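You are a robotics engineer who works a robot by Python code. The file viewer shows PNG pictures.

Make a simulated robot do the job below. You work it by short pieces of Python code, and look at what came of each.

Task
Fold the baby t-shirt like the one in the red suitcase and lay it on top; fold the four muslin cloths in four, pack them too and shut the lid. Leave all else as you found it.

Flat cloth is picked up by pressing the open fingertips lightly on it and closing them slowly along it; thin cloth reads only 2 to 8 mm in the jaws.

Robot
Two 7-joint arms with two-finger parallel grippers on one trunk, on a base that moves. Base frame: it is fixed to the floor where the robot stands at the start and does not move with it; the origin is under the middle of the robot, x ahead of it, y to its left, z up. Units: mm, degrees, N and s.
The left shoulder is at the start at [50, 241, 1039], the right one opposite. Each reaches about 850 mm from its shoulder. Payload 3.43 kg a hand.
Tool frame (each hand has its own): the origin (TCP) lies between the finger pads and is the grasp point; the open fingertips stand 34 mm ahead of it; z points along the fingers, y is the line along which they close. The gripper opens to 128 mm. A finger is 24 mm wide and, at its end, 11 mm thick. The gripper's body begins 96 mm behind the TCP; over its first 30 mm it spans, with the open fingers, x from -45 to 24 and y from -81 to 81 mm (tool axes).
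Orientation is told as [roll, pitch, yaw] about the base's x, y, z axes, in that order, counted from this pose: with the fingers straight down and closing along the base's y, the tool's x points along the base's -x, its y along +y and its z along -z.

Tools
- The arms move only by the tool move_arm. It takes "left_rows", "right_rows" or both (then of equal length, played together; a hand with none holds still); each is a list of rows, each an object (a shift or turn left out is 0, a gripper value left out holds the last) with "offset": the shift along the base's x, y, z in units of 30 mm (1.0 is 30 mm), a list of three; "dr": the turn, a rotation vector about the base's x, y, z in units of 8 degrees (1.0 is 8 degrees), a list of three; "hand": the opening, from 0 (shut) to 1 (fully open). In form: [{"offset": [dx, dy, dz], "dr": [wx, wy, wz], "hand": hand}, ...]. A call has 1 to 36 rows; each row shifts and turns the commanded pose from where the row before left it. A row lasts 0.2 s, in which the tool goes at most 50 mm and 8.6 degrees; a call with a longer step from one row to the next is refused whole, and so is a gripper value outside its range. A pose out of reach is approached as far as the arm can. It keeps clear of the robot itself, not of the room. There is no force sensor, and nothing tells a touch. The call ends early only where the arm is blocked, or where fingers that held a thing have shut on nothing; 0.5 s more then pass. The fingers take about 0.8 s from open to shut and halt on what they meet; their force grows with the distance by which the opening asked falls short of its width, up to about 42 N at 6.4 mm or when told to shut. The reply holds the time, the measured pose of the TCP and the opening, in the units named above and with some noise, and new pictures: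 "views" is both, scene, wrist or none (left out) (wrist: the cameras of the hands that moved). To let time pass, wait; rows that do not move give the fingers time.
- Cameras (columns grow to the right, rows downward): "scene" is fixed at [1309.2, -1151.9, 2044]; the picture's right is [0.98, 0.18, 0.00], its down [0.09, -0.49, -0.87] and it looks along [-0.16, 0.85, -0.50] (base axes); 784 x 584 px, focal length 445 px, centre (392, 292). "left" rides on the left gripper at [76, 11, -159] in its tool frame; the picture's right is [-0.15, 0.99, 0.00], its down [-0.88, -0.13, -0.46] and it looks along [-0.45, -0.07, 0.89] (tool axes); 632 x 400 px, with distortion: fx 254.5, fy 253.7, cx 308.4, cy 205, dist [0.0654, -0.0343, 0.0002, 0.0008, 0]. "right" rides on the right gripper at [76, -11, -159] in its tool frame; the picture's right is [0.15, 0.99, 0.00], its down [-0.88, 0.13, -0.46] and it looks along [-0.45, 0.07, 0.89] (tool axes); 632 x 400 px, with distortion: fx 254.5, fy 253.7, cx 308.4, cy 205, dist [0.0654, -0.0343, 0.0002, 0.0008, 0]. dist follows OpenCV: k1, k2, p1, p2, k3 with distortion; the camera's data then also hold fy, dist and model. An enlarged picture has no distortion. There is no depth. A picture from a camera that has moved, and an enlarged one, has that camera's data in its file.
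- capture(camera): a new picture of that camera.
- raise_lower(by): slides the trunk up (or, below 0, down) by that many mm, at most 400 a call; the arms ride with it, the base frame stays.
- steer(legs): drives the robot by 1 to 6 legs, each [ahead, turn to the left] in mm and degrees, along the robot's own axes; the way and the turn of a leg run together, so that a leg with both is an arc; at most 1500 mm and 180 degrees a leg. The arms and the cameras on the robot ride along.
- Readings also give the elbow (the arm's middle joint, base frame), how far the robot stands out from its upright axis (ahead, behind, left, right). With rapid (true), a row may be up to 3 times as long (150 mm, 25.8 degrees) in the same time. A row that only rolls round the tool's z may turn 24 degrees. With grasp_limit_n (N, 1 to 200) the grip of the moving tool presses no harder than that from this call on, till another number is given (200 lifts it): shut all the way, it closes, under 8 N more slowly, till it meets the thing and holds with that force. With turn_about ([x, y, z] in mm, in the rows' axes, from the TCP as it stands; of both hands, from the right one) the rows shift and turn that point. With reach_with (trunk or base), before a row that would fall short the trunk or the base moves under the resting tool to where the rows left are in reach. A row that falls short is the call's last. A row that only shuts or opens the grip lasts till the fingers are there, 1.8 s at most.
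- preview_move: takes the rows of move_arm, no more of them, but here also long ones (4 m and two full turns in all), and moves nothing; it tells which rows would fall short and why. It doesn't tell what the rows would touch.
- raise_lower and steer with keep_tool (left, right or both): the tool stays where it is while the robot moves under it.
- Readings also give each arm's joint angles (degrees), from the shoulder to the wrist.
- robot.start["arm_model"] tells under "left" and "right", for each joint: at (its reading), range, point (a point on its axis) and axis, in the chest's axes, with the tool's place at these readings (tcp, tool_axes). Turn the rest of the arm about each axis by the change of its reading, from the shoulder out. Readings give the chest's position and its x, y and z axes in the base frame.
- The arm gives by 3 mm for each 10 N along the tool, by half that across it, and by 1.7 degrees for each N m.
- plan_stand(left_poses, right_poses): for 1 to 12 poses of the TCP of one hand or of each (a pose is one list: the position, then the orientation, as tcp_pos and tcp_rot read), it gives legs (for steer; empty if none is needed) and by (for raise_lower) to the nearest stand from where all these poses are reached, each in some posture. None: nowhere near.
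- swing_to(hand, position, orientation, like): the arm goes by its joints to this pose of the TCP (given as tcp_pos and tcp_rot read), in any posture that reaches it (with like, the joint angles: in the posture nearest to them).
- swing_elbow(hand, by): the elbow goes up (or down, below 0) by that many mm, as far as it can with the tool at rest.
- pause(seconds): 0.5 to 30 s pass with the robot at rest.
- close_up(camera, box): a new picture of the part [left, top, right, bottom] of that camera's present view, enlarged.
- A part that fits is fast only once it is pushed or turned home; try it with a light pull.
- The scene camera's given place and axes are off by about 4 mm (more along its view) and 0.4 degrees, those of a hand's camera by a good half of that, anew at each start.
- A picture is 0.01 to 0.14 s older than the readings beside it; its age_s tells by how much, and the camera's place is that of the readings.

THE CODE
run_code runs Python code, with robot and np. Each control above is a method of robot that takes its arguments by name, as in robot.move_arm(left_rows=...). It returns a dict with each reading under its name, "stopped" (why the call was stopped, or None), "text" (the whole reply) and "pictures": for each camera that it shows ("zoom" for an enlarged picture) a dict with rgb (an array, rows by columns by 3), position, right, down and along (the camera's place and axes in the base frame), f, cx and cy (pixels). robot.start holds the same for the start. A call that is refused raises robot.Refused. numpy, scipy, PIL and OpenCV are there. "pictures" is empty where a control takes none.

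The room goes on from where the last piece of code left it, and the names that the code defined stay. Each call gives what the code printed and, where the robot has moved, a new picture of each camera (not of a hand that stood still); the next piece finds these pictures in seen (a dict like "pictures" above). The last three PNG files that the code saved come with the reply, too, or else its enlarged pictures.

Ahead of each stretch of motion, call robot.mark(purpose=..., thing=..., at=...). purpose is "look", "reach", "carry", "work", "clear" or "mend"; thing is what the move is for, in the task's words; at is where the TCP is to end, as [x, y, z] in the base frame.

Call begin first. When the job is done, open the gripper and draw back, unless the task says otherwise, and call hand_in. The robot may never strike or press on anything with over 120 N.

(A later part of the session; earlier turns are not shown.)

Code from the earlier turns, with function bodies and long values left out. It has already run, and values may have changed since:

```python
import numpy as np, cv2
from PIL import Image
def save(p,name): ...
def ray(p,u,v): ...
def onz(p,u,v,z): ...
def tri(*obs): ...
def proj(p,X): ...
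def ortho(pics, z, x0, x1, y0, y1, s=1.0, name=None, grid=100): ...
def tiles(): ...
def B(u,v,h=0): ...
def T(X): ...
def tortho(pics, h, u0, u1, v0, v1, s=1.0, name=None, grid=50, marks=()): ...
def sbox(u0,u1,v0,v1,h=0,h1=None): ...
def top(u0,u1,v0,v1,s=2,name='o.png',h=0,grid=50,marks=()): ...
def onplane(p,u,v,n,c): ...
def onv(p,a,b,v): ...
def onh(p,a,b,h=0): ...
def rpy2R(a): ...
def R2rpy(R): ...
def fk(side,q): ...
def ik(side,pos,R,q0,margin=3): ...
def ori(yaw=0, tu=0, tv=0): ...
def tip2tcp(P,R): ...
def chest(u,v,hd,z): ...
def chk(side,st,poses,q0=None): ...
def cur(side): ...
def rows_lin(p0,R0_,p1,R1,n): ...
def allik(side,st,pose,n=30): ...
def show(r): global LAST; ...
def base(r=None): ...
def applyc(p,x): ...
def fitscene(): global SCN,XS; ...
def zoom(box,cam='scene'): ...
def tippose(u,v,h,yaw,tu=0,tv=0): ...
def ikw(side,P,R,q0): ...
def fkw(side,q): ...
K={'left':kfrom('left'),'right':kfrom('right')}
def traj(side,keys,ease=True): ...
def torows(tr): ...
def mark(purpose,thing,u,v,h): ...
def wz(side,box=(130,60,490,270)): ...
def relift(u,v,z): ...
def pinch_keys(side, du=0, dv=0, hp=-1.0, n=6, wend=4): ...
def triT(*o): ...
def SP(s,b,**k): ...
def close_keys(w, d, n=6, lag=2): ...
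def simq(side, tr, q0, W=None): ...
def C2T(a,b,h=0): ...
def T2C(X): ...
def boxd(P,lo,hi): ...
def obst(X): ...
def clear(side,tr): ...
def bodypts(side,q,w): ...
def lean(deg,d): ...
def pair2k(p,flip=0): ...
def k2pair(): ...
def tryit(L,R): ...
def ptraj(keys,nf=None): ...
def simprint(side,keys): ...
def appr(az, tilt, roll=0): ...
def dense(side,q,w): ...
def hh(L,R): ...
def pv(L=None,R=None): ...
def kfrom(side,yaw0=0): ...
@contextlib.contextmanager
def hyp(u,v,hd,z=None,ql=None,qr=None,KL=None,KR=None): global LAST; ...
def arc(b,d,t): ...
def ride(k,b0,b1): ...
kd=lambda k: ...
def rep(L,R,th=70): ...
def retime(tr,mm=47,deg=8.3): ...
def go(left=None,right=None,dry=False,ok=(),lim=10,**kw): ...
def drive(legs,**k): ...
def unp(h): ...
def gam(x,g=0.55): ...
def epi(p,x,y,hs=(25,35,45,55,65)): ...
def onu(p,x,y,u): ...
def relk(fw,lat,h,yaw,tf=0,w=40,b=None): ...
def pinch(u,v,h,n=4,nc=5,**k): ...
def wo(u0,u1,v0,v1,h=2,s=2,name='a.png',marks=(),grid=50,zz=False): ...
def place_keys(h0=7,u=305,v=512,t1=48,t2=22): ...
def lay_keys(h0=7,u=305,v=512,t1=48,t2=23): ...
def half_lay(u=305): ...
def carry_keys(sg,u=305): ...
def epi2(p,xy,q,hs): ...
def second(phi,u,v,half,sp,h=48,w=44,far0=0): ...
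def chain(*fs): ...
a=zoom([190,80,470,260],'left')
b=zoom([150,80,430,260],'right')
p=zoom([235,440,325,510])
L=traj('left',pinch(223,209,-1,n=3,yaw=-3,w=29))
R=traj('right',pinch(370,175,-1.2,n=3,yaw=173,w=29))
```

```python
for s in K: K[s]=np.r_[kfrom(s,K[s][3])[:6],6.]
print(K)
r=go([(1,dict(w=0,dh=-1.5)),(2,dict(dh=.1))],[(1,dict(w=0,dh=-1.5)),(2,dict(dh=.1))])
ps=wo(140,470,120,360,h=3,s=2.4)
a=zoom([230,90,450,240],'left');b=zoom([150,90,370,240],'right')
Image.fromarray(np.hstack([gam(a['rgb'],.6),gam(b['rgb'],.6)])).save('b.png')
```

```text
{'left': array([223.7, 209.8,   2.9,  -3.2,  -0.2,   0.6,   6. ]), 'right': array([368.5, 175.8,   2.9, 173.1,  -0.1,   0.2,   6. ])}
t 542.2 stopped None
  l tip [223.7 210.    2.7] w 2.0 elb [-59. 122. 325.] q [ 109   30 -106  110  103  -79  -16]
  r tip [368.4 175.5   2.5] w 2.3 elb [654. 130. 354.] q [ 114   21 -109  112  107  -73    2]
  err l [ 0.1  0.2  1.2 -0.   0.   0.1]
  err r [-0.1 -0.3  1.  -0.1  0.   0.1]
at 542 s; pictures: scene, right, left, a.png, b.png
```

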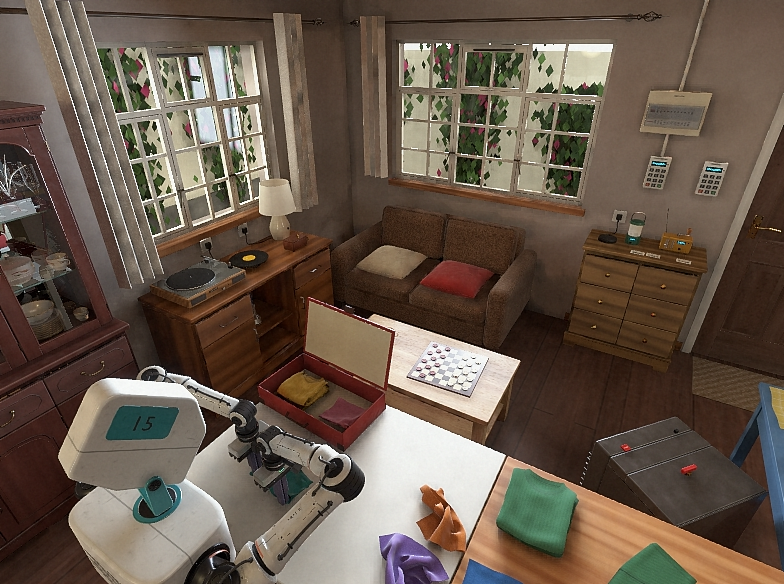

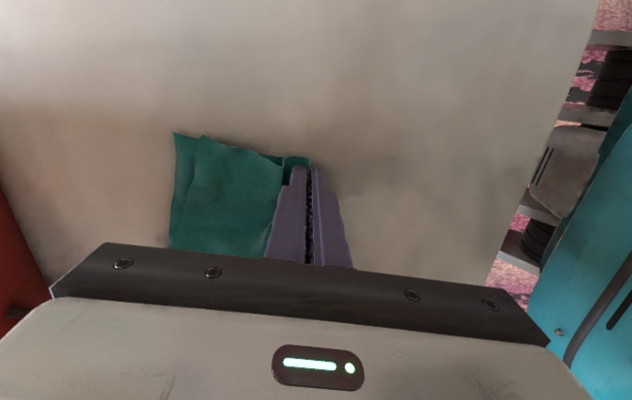

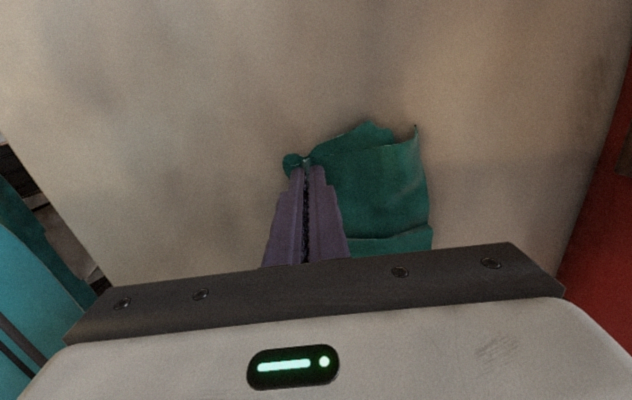

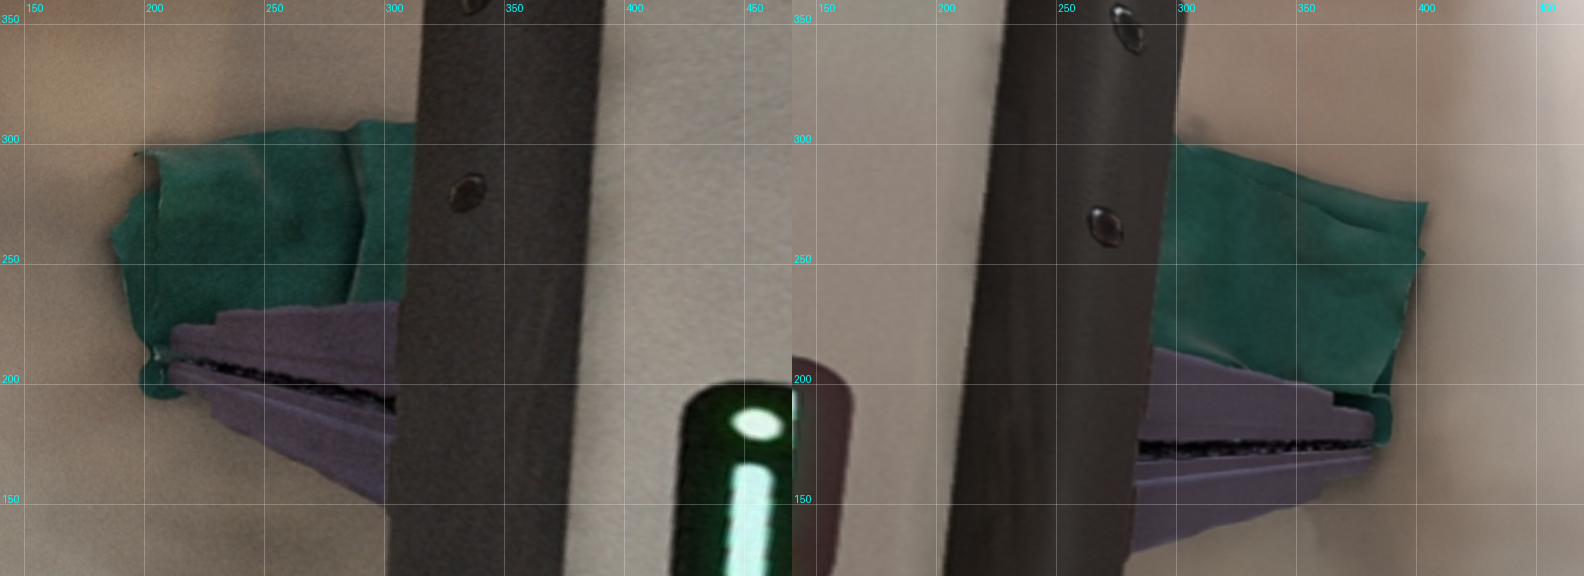

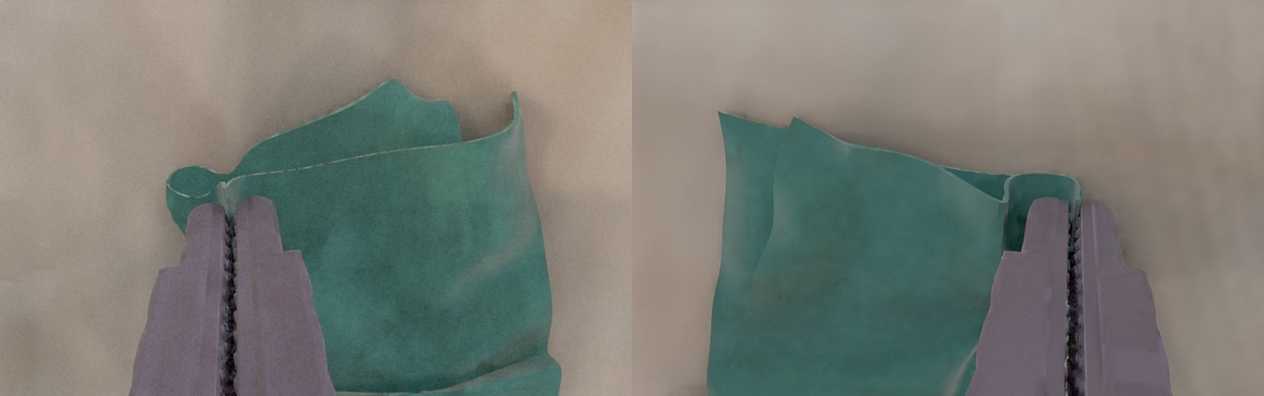

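```python
print(k2pair())
L,R=ptraj([(5,dict(u=300,v=240,h=80,phi=175,half=88,tilt=6)),(6,dict(u=310,v=335,h=140,phi=180,half=101,tilt=20))])
rep(L,R)
mark('mend','teal muslin cloth',310,335,140)
r=go(L,R)
a=zoom([200,80,440,240],'left');b=zoom([180,80,420,240],'right')
Image.fromarray(np.hstack([gam(a['rgb'],.6),gam(b['rgb'],.6)])).save('b.png')
p=zoom([250,410,350,490]);Image.fromarray(gam(p['rgb'],.8)).save('c.png')
```

```text
[296.1 192.8   1.5 166.8  74.4  -0.1   0.4   0. ]
left {} err 0 minq2 29 [ 120.   29. -101.   97.   98.  -83.  -24.] [-56. 101. 377.] [209. 335. 140.   0.  -0.  20.   0.]
right {} err 0 minq2 21 [ 123.   25. -105.   95.  101.  -80.  -23.] [675. 100. 394.] [411. 335. 140. 180.   0.  20.   0.]
gap [ 56  59  65  72  78  85  90  96 101 106 110 112]
t 544.9 stopped None
  l tip [209.5 335.2 139. ] w 2.3 elb [-56. 103. 374.] q [ 119   29 -100   97   98  -84  -24]
  r tip [411.2 335.3 139.5] w 2.3 elb [676. 100. 394.] q [ 123   25 -105   95  101  -80  -23]
  err l [ 0.5  0.2 -1.  -0.2  0.2 -0.1]
  err r [ 0.2  0.3 -0.5 -0.1  0.  -0. ]
at 546 s; pictures: scene, right, left, b.png, c.png
```

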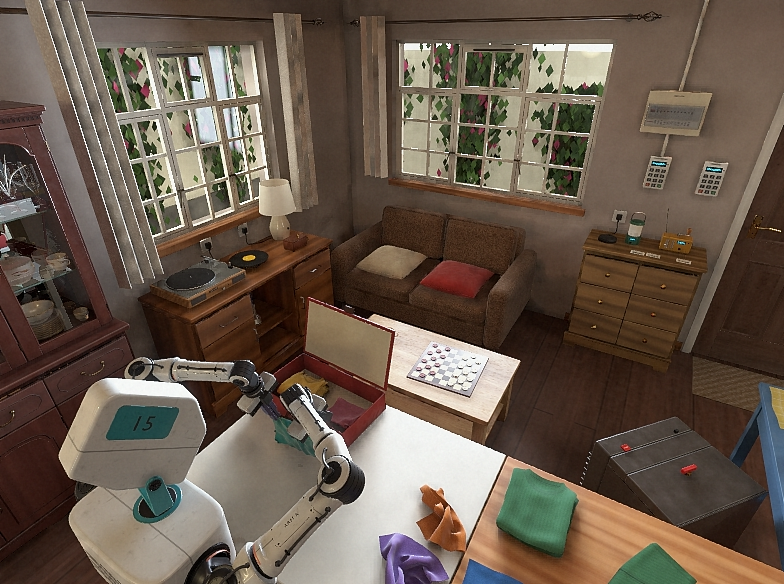

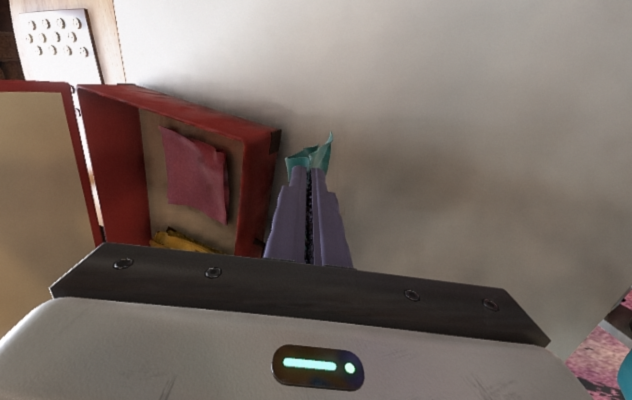

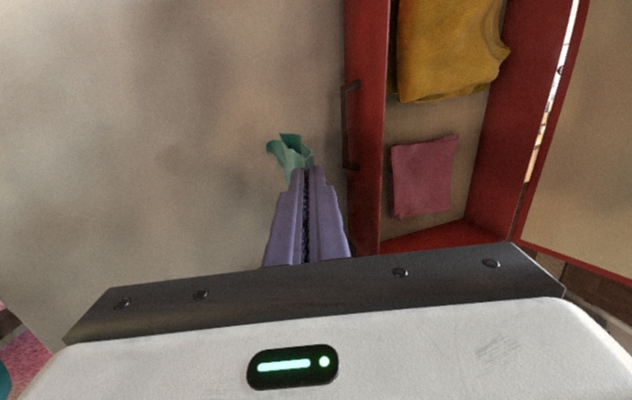

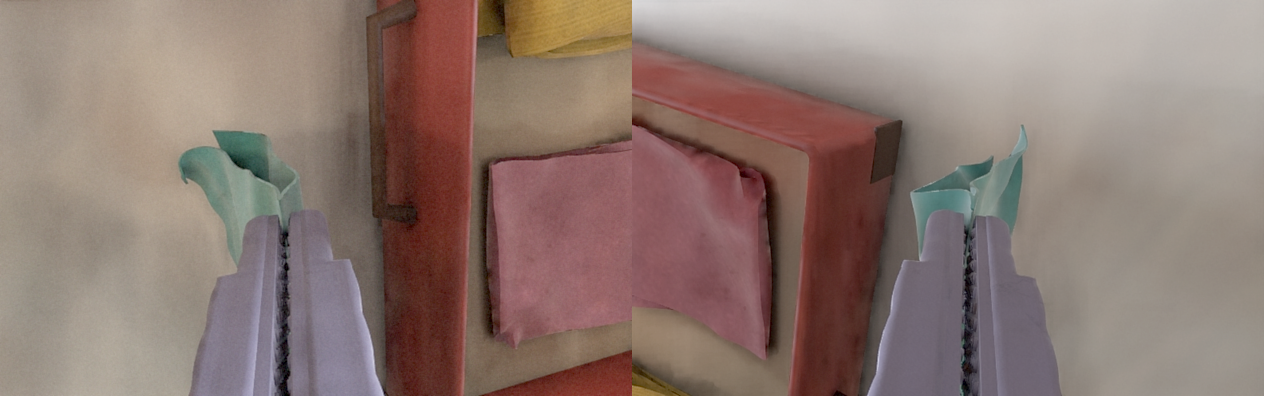

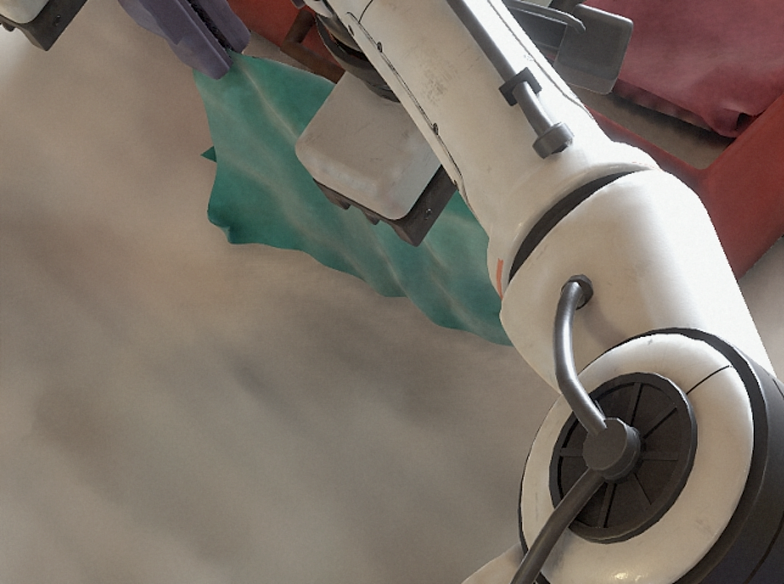

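```python
L,R=ptraj([(3,dict(u=308,v=300,h=112,tilt=23)),(4,dict(u=305,v=240,h=56,tilt=28)),(4,dict(v=190,h=13,tilt=30)),(2,dict(w=18,h=16,dv=-2)),(1,dict(dv=-2,dh=1)),(3,dict(v=170,h=52,tilt=22))])
mark('mend','teal muslin cloth',305,190,13)
r=go(L,R)
ps=wo(140,470,120,360,h=3,s=2.4)
a=zoom([230,90,450,260],'left');b=zoom([170,90,390,260],'right')
Image.fromarray(np.hstack([gam(a['rgb'],.6),gam(b['rgb'],.6)])).save('b.png')
```

```text
t 550.1 stopped None
  l tip [204.5 170.3  51.3] w 18.3 elb [-88.  88. 366.] q [ 120   36 -103  138   88  -80   12]
  r tip [406.2 169.5  51.3] w 18.3 elb [690.  92. 396.] q [ 124   28 -106  135   90  -75   15]
  err l [ 0.5  0.3 -0.7 -0.2 -0.   0. ]
  err r [ 0.2 -0.5 -0.7  0.1 -0.1 -0. ]
at 550 s; pictures: scene, right, left, a.png, b.png
```

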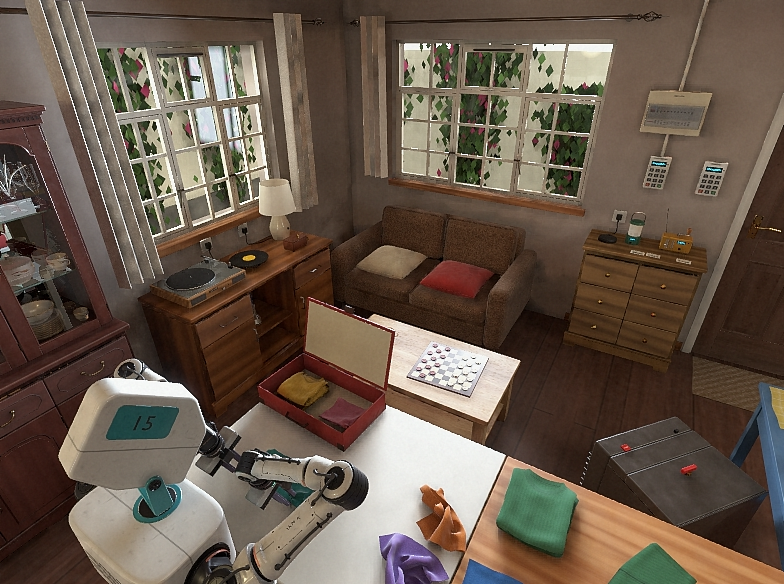

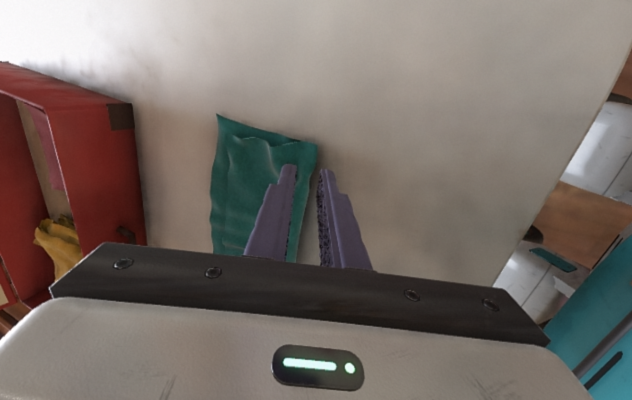

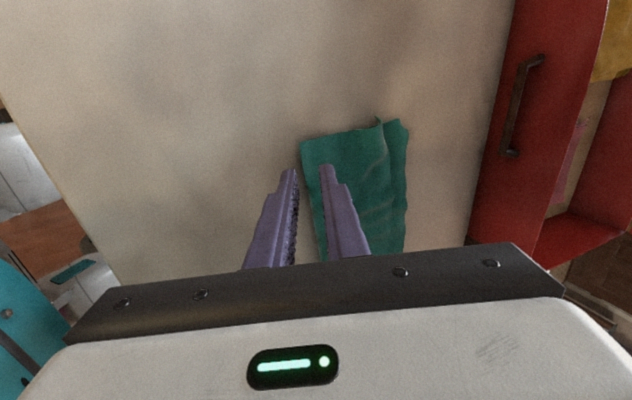

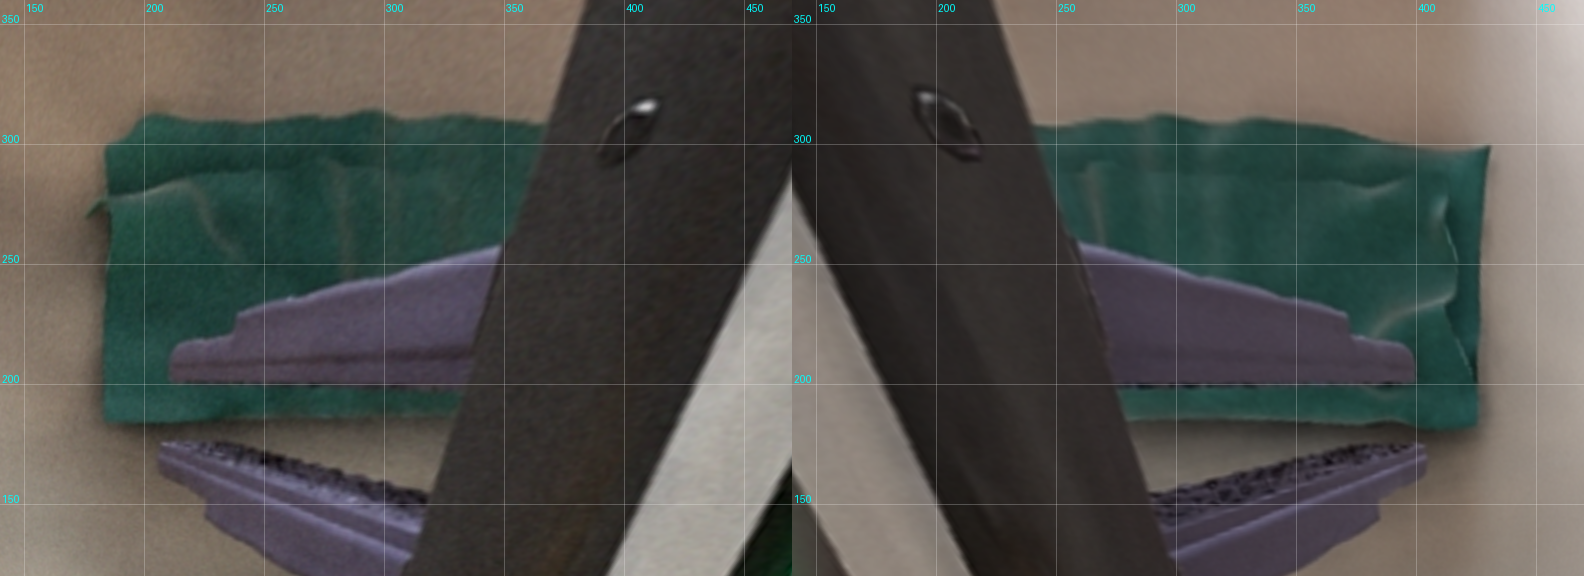

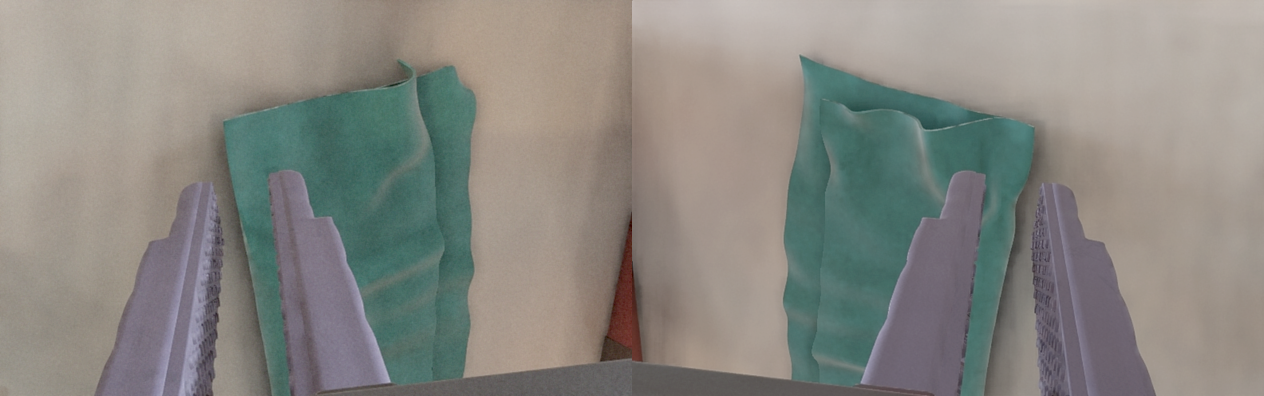

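```python
L,R=second(270,305,245,44,5,far0=3,w=40);rep(L,R)
mark('reach','teal muslin cloth',305,245,48)
r=go(L,R)
ps=wo(140,470,140,360,h=3,s=2.4)
a=zoom([150,80,470,280],'left');b=zoom([150,80,470,280],'right')
Image.fromarray(np.hstack([gam(a['rgb'],.6),gam(b['rgb'],.6)])).save('b.png')
```

```text
left {} err 0 minq2 16 [ 118.   16. -105.  108.  107.  -76.   87.] [ 14. 127. 381.] [305. 201.  48.  90.   0.   7.  40.]
right {} err 0 minq2 5 [ 105.    5.  -99.   71.  110.  -90. -116.] [567. 156. 320.] [305. 289.  48. 270.  -0.  -3.  40.]
gap [111 108 104  97  90  82  74  67  60  52  44  36  29  24  21]
t 553.4 stopped None
  l tip [305.5 200.8  47.1] w 39.4 elb [ 16. 126. 383.] q [ 119   15 -106  108  108  -75   87]
  r tip [305.2 288.3  47.1] w 38.3 elb [567. 156. 318.] q [ 105    5  -98   70  109  -90 -116]
  err l [ 0.5 -0.2 -0.9  0.  -0.1 -0. ]
  err r [ 0.2 -0.7 -0.9 -0.1  0.2 -0.3]
at 553 s; pictures: scene, right, left, a.png, b.png
```

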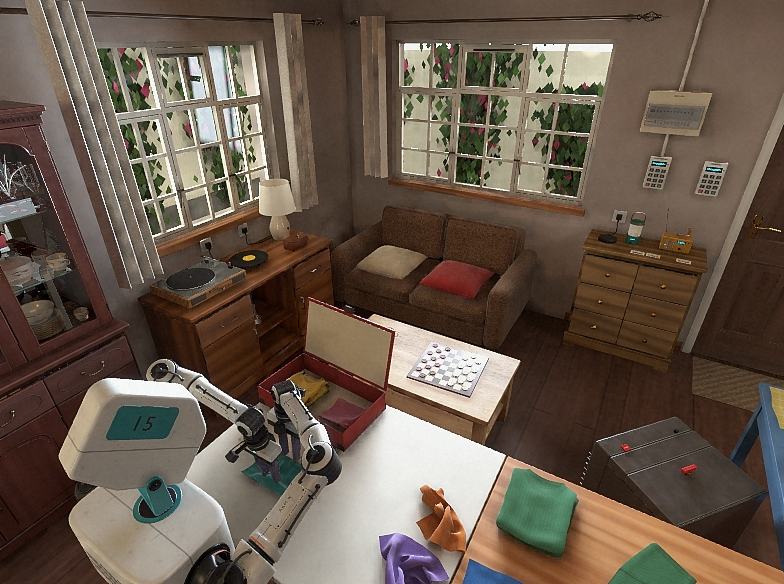

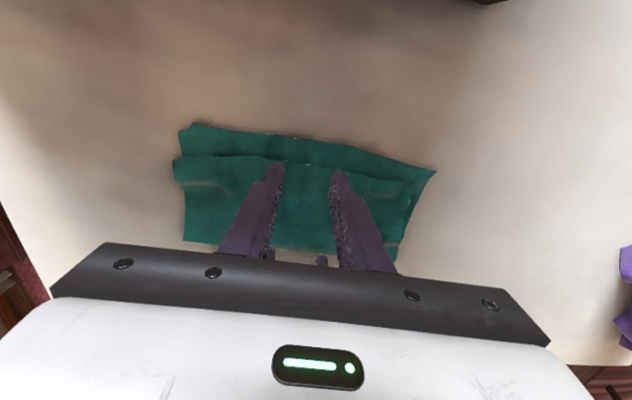

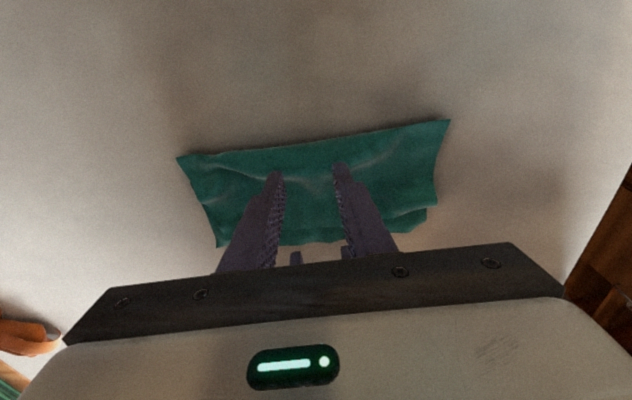

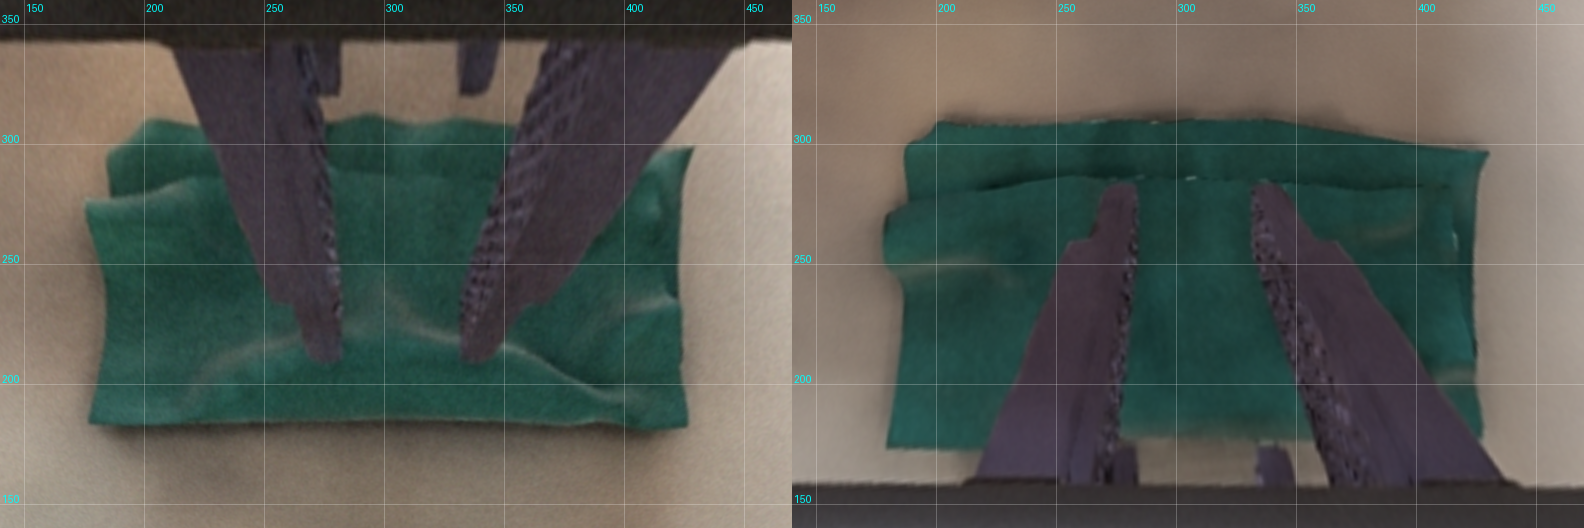

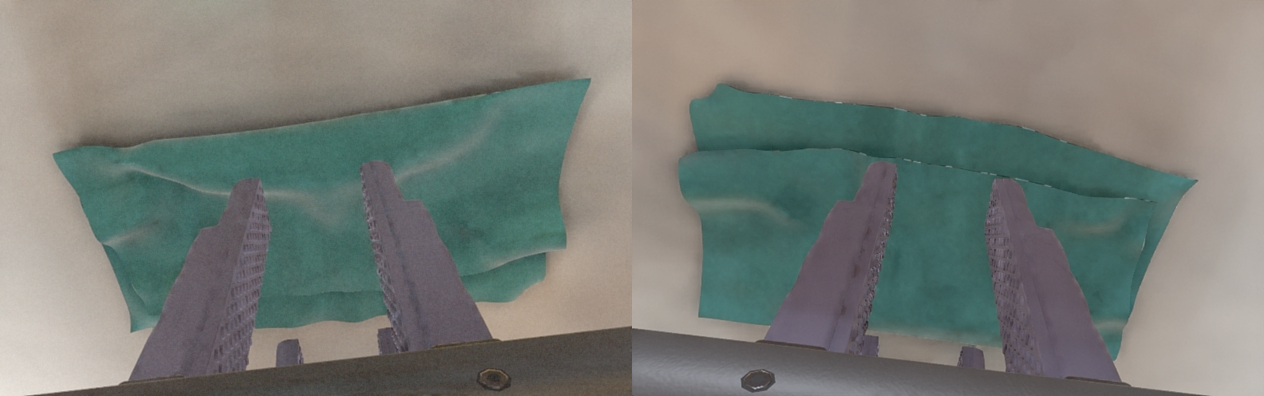

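```python
mark('reach','teal muslin cloth',304,243,0)
L=traj('left',pinch(303,200,0,n=3,nc=6,tv=8));R=traj('right',pinch(305.5,286,-1.5,n=3,nc=6));hh(L,R)
r=go(L,R)
a=zoom([150,80,470,280],'left');b=zoom([150,80,470,280],'right')
Image.fromarray(np.hstack([gam(a['rgb'],.6),gam(b['rgb'],.6)])).save('b.png')
ps=wo(140,470,140,360,h=3,s=2.4)
```

```text
gap [21 21 22 22 22 22 22 22 22 22 22 22 22 22 22]
t 560.4 stopped None
  l tip [303.7 200.1   3.7] w 2.6 elb [ 21. 134. 368.] q [ 116   14 -110  110  102  -70   91]
  r tip [305.6 285.7   2.2] w 2.0 elb [571. 161. 298.] q [ 101    6 -101   74  106  -85 -114]
  err l [ 0.7  0.1  3.2  0.1 -0.1  0.3]
  err r [ 0.1 -0.3  3.2  0.1 -0.1  0.2]
at 560 s; pictures: scene, right, left, b.png, a.png
```

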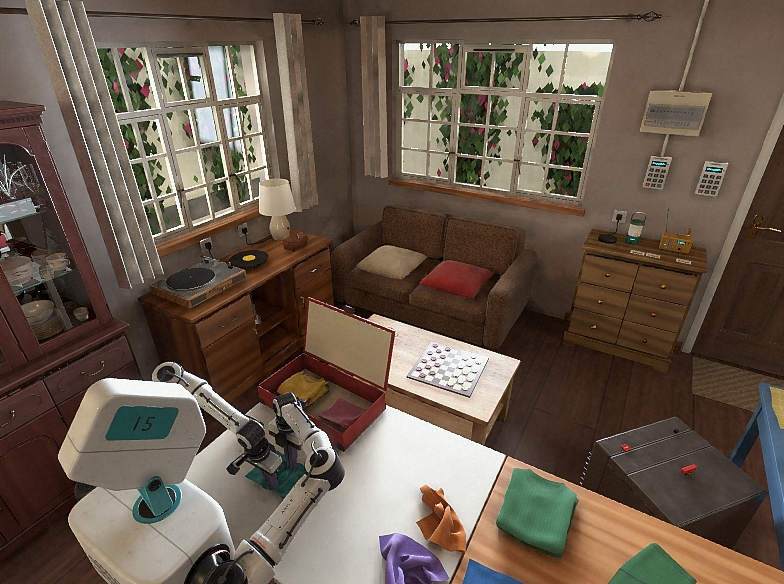

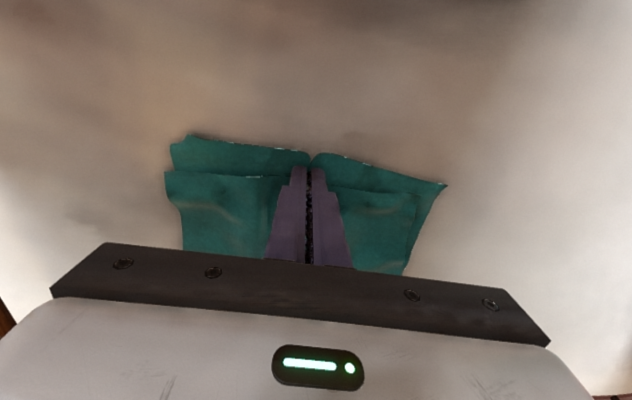

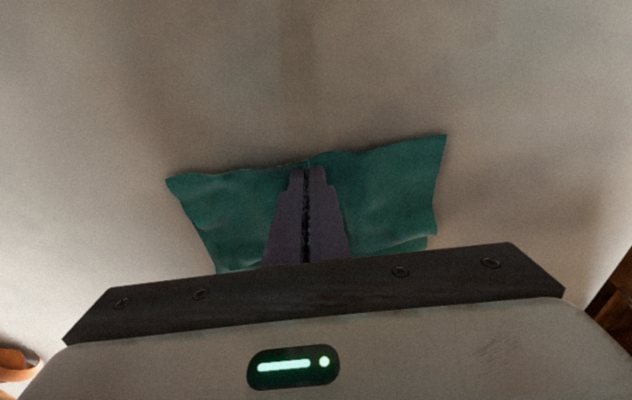

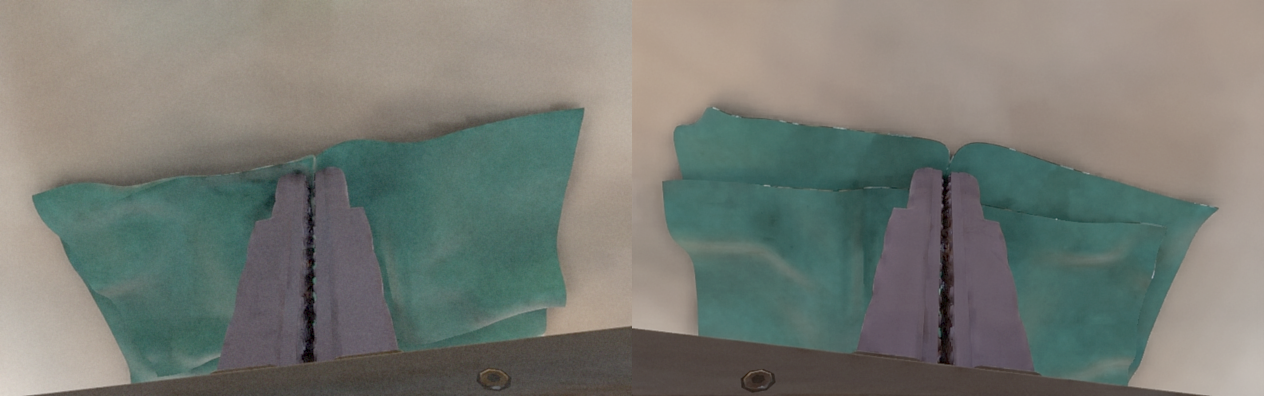

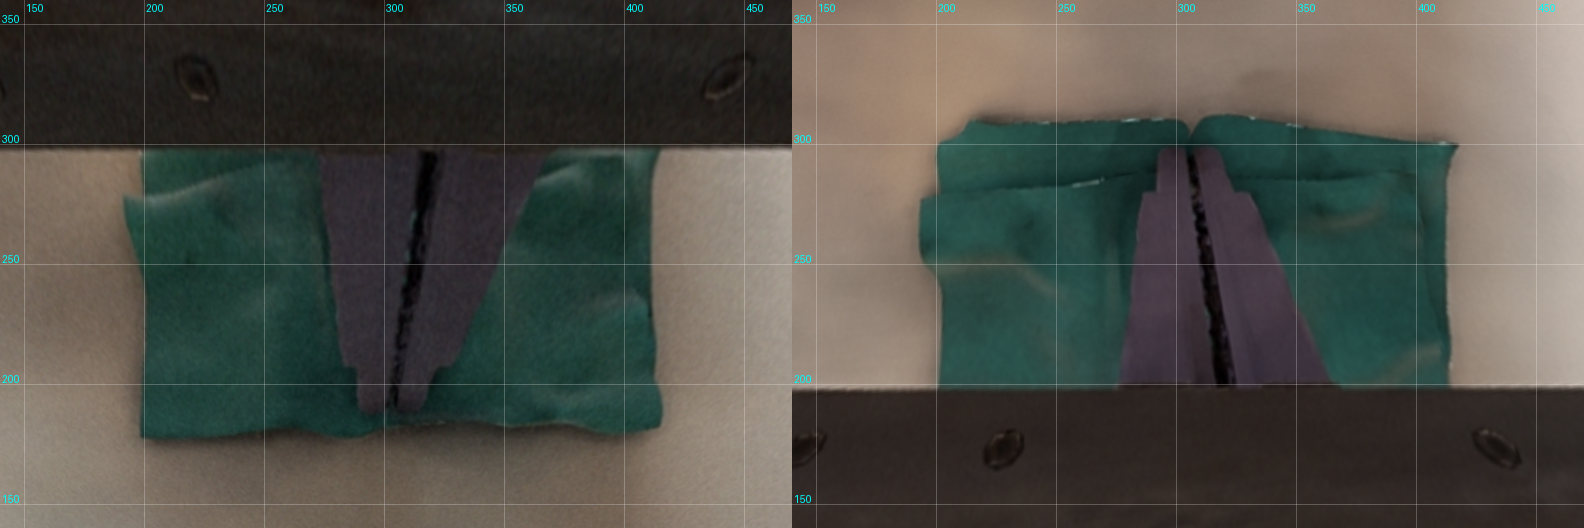

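```python
L,R=ptraj(carry_keys(-1,308)+lay_keys(16,u=308,v=511))
rep(L,R);pv(L,R)
print(len(L))
```

```text
left {'wall': (22, 'finger', 35), 'handle': (39, 'finger', 35), 'lid': (68, 'finger', 23)} err 0 minq2 0 [105.   8. -95.  49.  94. -76. -52.] [ 53. 156. 318.] [263. 498. 115.  -4.   7.  23.  16.]
right {'wall': (22, 'finger', 35), 'lid': (68, 'finger', 23)} err 0 minq2 -7 [ 110.    2. -107.   46.  102.  -73.  -43.] [552. 150. 339.] [349. 492. 115. 176.  -4.  23.  16.]
gap [22 22 22 22 21 21 21 21 21 21 21 20 20 20 19 19 18 18 17 17 17 17 17 16
 17 17 17 18 18 19 19 19 20 20 20 20 20 20 20 20 20 20]
idx [ 1  2  3  5  6  7  8  9 10 11 13 14 15 16 17 18 19 20 22 23 24 25 26 27
 28 30 31 32 33 34 35 36 38 39 40 41]
every row is in reach
left {'wall': (22, 'finger', 35), 'handle': (39, 'finger', 35)} ikerr 0.0 q [105.   8. -95.  49.  94. -76. -52.]
right {'wall': (22, 'finger', 35)} ikerr 0.0 q [ 110.    2. -107.   46.  102.  -73.  -43.]
42
at 560 s; pictures: scene
```

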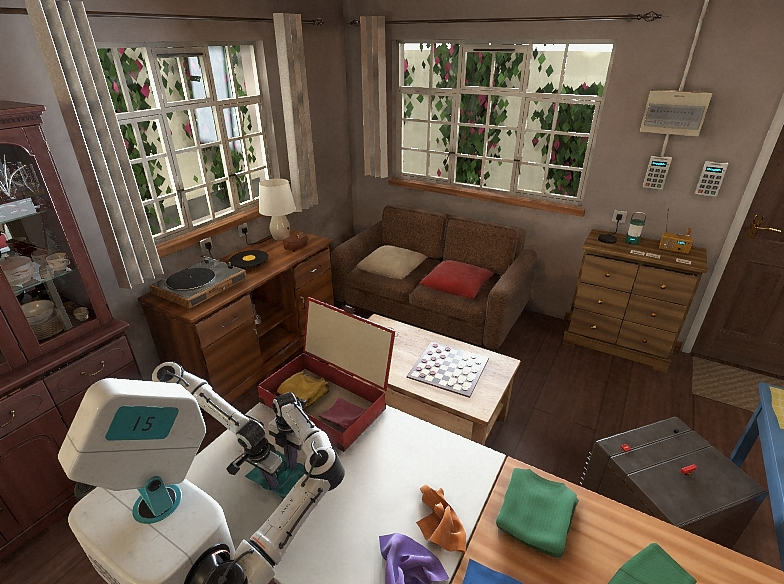

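```python
LL,RR=L,R
mark('carry','teal muslin cloth',306,511,30)
r=go(LL[:20],RR[:20])
a=zoom([200,70,440,240],'left');b=zoom([180,70,420,240],'right')
Image.fromarray(np.hstack([gam(a['rgb'],.6),gam(b['rgb'],.6)])).save('b.png')
p=zoom([285,360,395,450]);Image.fromarray(gam(p['rgb'],.8)).save('c.png')
```

```text
t 565.1 stopped None
  l tip [267.3 588.3 194.5] w 2.0 elb [ 76. 154. 328.] q [107   4 -95  40  84 -61 -54]
  r tip [353.5 582.3 195.1] w 2.0 elb [528. 145. 347.] q [ 112   -3 -109   36   93  -60  -44]
  err l [-0.7 -0.4 -1.5 -0.2 -0.1 -0.3]
  err r [-0.4 -1.1 -0.9 -0.  -0.  -0.4]
at 567 s; pictures: scene, right, left, b.png, c.png
```

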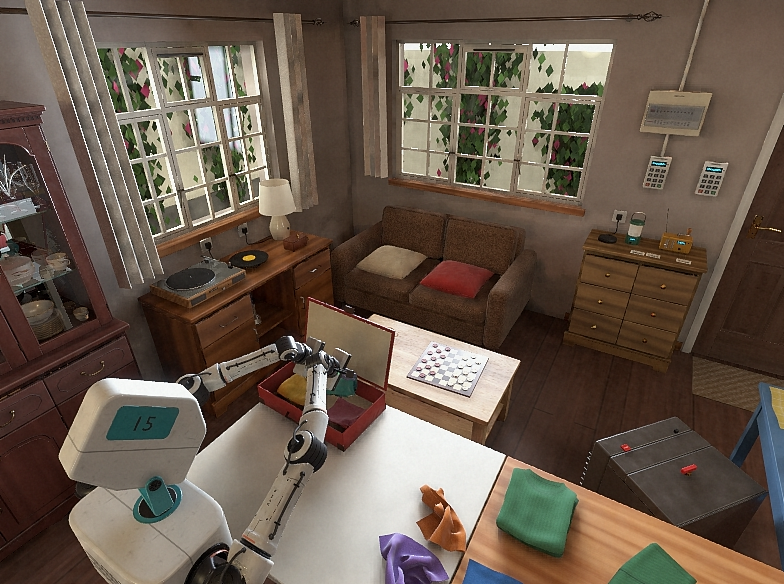

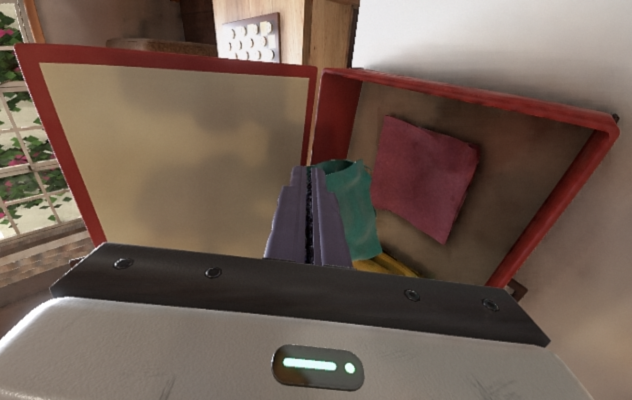

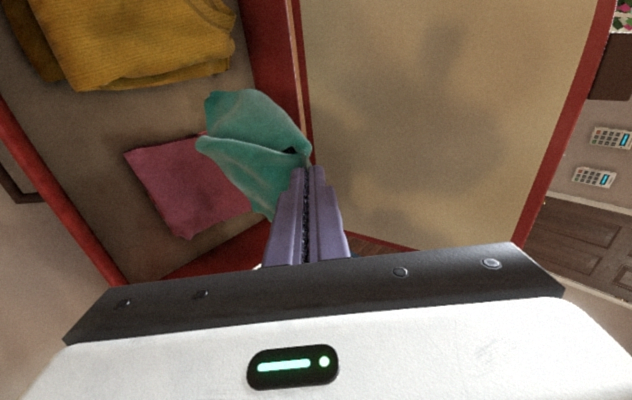

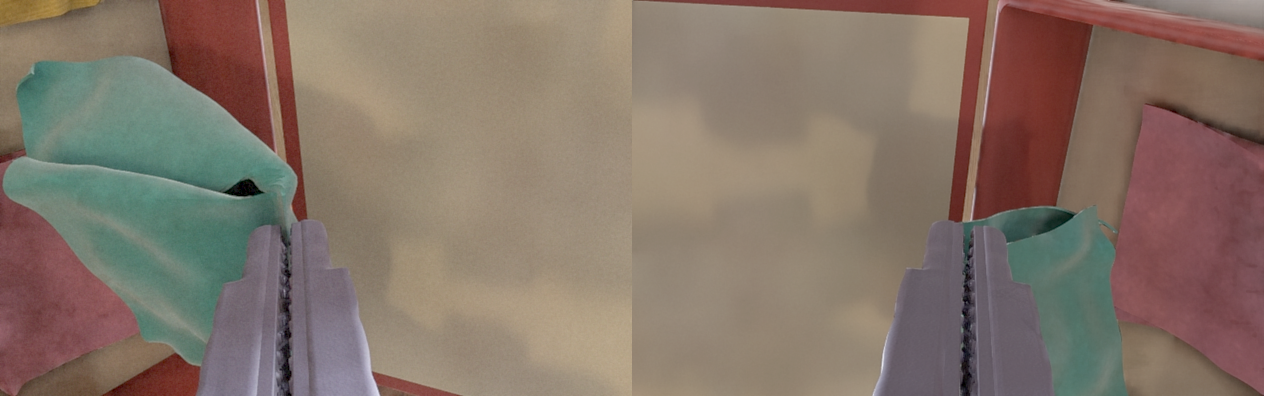

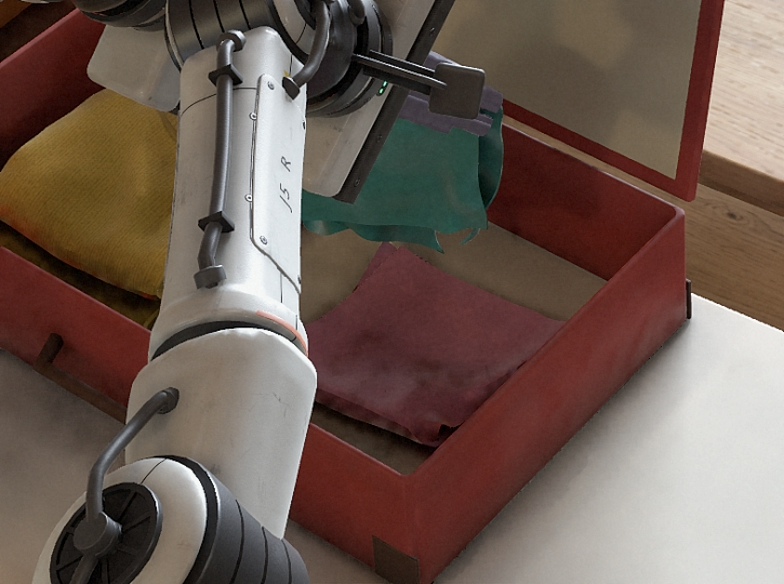

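```python
pl=robot.capture(camera='left')['pictures']['left'];pr=robot.capture(camera='right')['pictures']['right']
a=zoom([170,70,350,250],'left');b=zoom([280,130,420,280],'right')
Image.fromarray(gam(a['rgb'],.7)).resize((a['rgb'].shape[1]*2,a['rgb'].shape[0]*2),Image.BICUBIC).save('a.png')
Image.fromarray(gam(b['rgb'],.6)).resize((b['rgb'].shape[1]*2,b['rgb'].shape[0]*2),Image.BICUBIC).save('b.png')
for px in ((207,92),(203,105),(197,143),(245,90),(270,218),(290,151)):
    print(px,[onh(pl,*px,h).round() for h in (70,90,110,150)])
```

```text
(207, 92) [array([203., 587.,  70.]), array([200., 578.,  90.]), array([197., 569., 110.]), array([192., 552., 150.])]
(203, 105) [array([212., 578.,  70.]), array([209., 570.,  90.]), array([205., 562., 110.]), array([199., 546., 150.])]
(197, 143) [array([244., 558.,  70.]), array([238., 552.,  90.]), array([232., 545., 110.]), array([220., 532., 150.])]
(245, 90) [array([210., 628.,  70.]), array([207., 616.,  90.]), array([204., 605., 110.]), array([197., 581., 150.])]
(270, 218) [array([375., 612.,  70.]), array([359., 601.,  90.]), array([343., 590., 110.]), array([312., 569., 150.])]
(290, 151) [array([297., 670.,  70.]), array([287., 655.,  90.]), array([277., 640., 110.]), array([258., 610., 150.])]
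at 568 s; pictures: a.png, b.png
```

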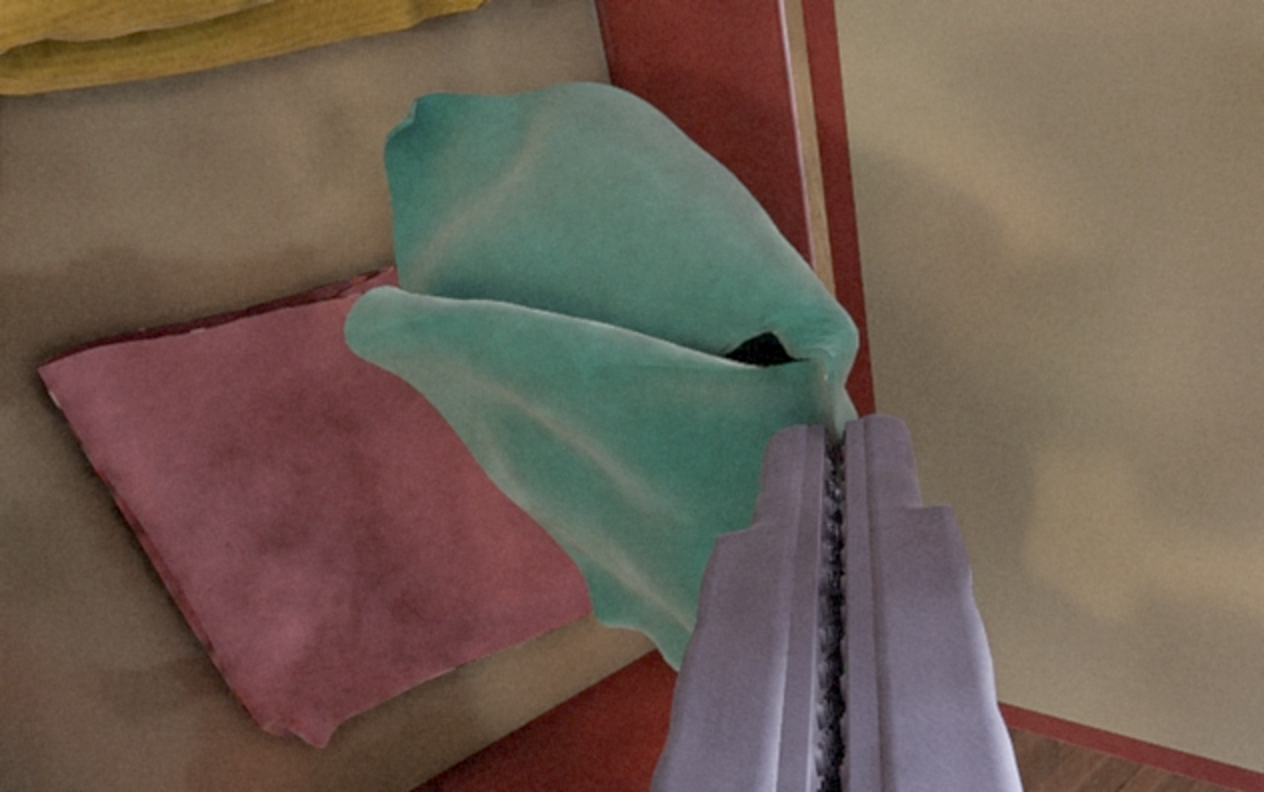

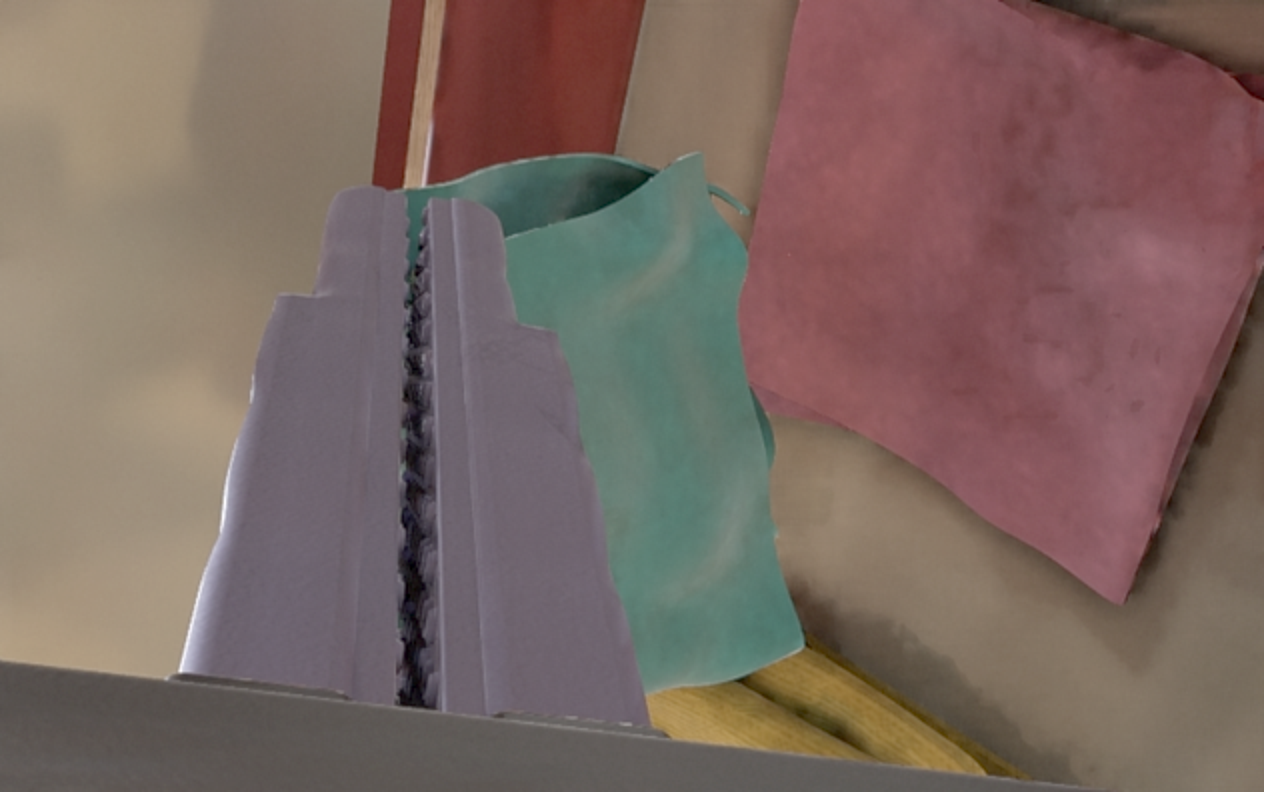

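```python
L,R=ptraj([(6,dict(u=316,v=400,h=222,phi=180,tilt=22)),(6,dict(u=328,v=190,h=165,tilt=0)),(3,dict(v=186,h=120,tilt=-3)),(4,dict(v=238,h=62,tilt=-8)),(4,dict(v=296,h=14,tilt=-12)),(2,dict(w=18,h=16,dv=2)),(1,dict(dv=2,dh=1)),(3,dict(v=308,h=62,tilt=-6))])
rep(L,R)
mark('mend','teal muslin cloth',328,296,14)
r=go(L,R)
ps=wo(140,470,120,360,h=4,s=2.4)
a=zoom([150,60,430,260],'left');b=zoom([220,80,470,280],'right')
Image.fromarray(np.hstack([gam(a['rgb'],.6),gam(b['rgb'],.6)])).save('b.png')
p=zoom([235,440,325,510]);Image.fromarray(gam(p['rgb'],.8)).save('c.png')
```

```text
left {'wall': (49, 'body', 26)} err 0 minq2 4 [103.  14. -93.  71. 110. -93. -33.] [ 20. 155. 305.] [285. 308.  62.   0.   5.  -6.  18.]
right {'wall': (43, 'body', 24)} err 0 minq2 -3 [ 110.   16. -105.   73.  119.  -86.  -37.] [627. 143. 338.] [371. 308.  62. 180.  -5.  -6.  18.]
gap [17 17 18 18 19 19 20 20 21 21 21 21 21 21 21 21 21 21 21 21 21 21 21 21
 21 21 21 21 21 21]
right clearance {'wall': (43, 'body', 24)} end q [ 110.   16. -105.   73.  119.  -86.  -37.] elb [627. 143. 338.] ikerr 0
t 574.0 stopped None
  l tip [284.6 307.9  60.8] w 18.0 elb [ 20. 154. 311.] q [104  14 -95  71 111 -91 -33]
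  r tip [371.5 308.3  61.2] w 17.7 elb [627. 143. 340.] q [ 110   16 -106   73  120  -86  -37]
  err l [-0.4 -0.1 -1.2 -0.1 -0.1 -0.1]
  err r [ 0.5  0.3 -0.8  0.  -0.1 -0.2]
at 574 s; pictures: scene, right, left, a.png, b.png, c.png
```

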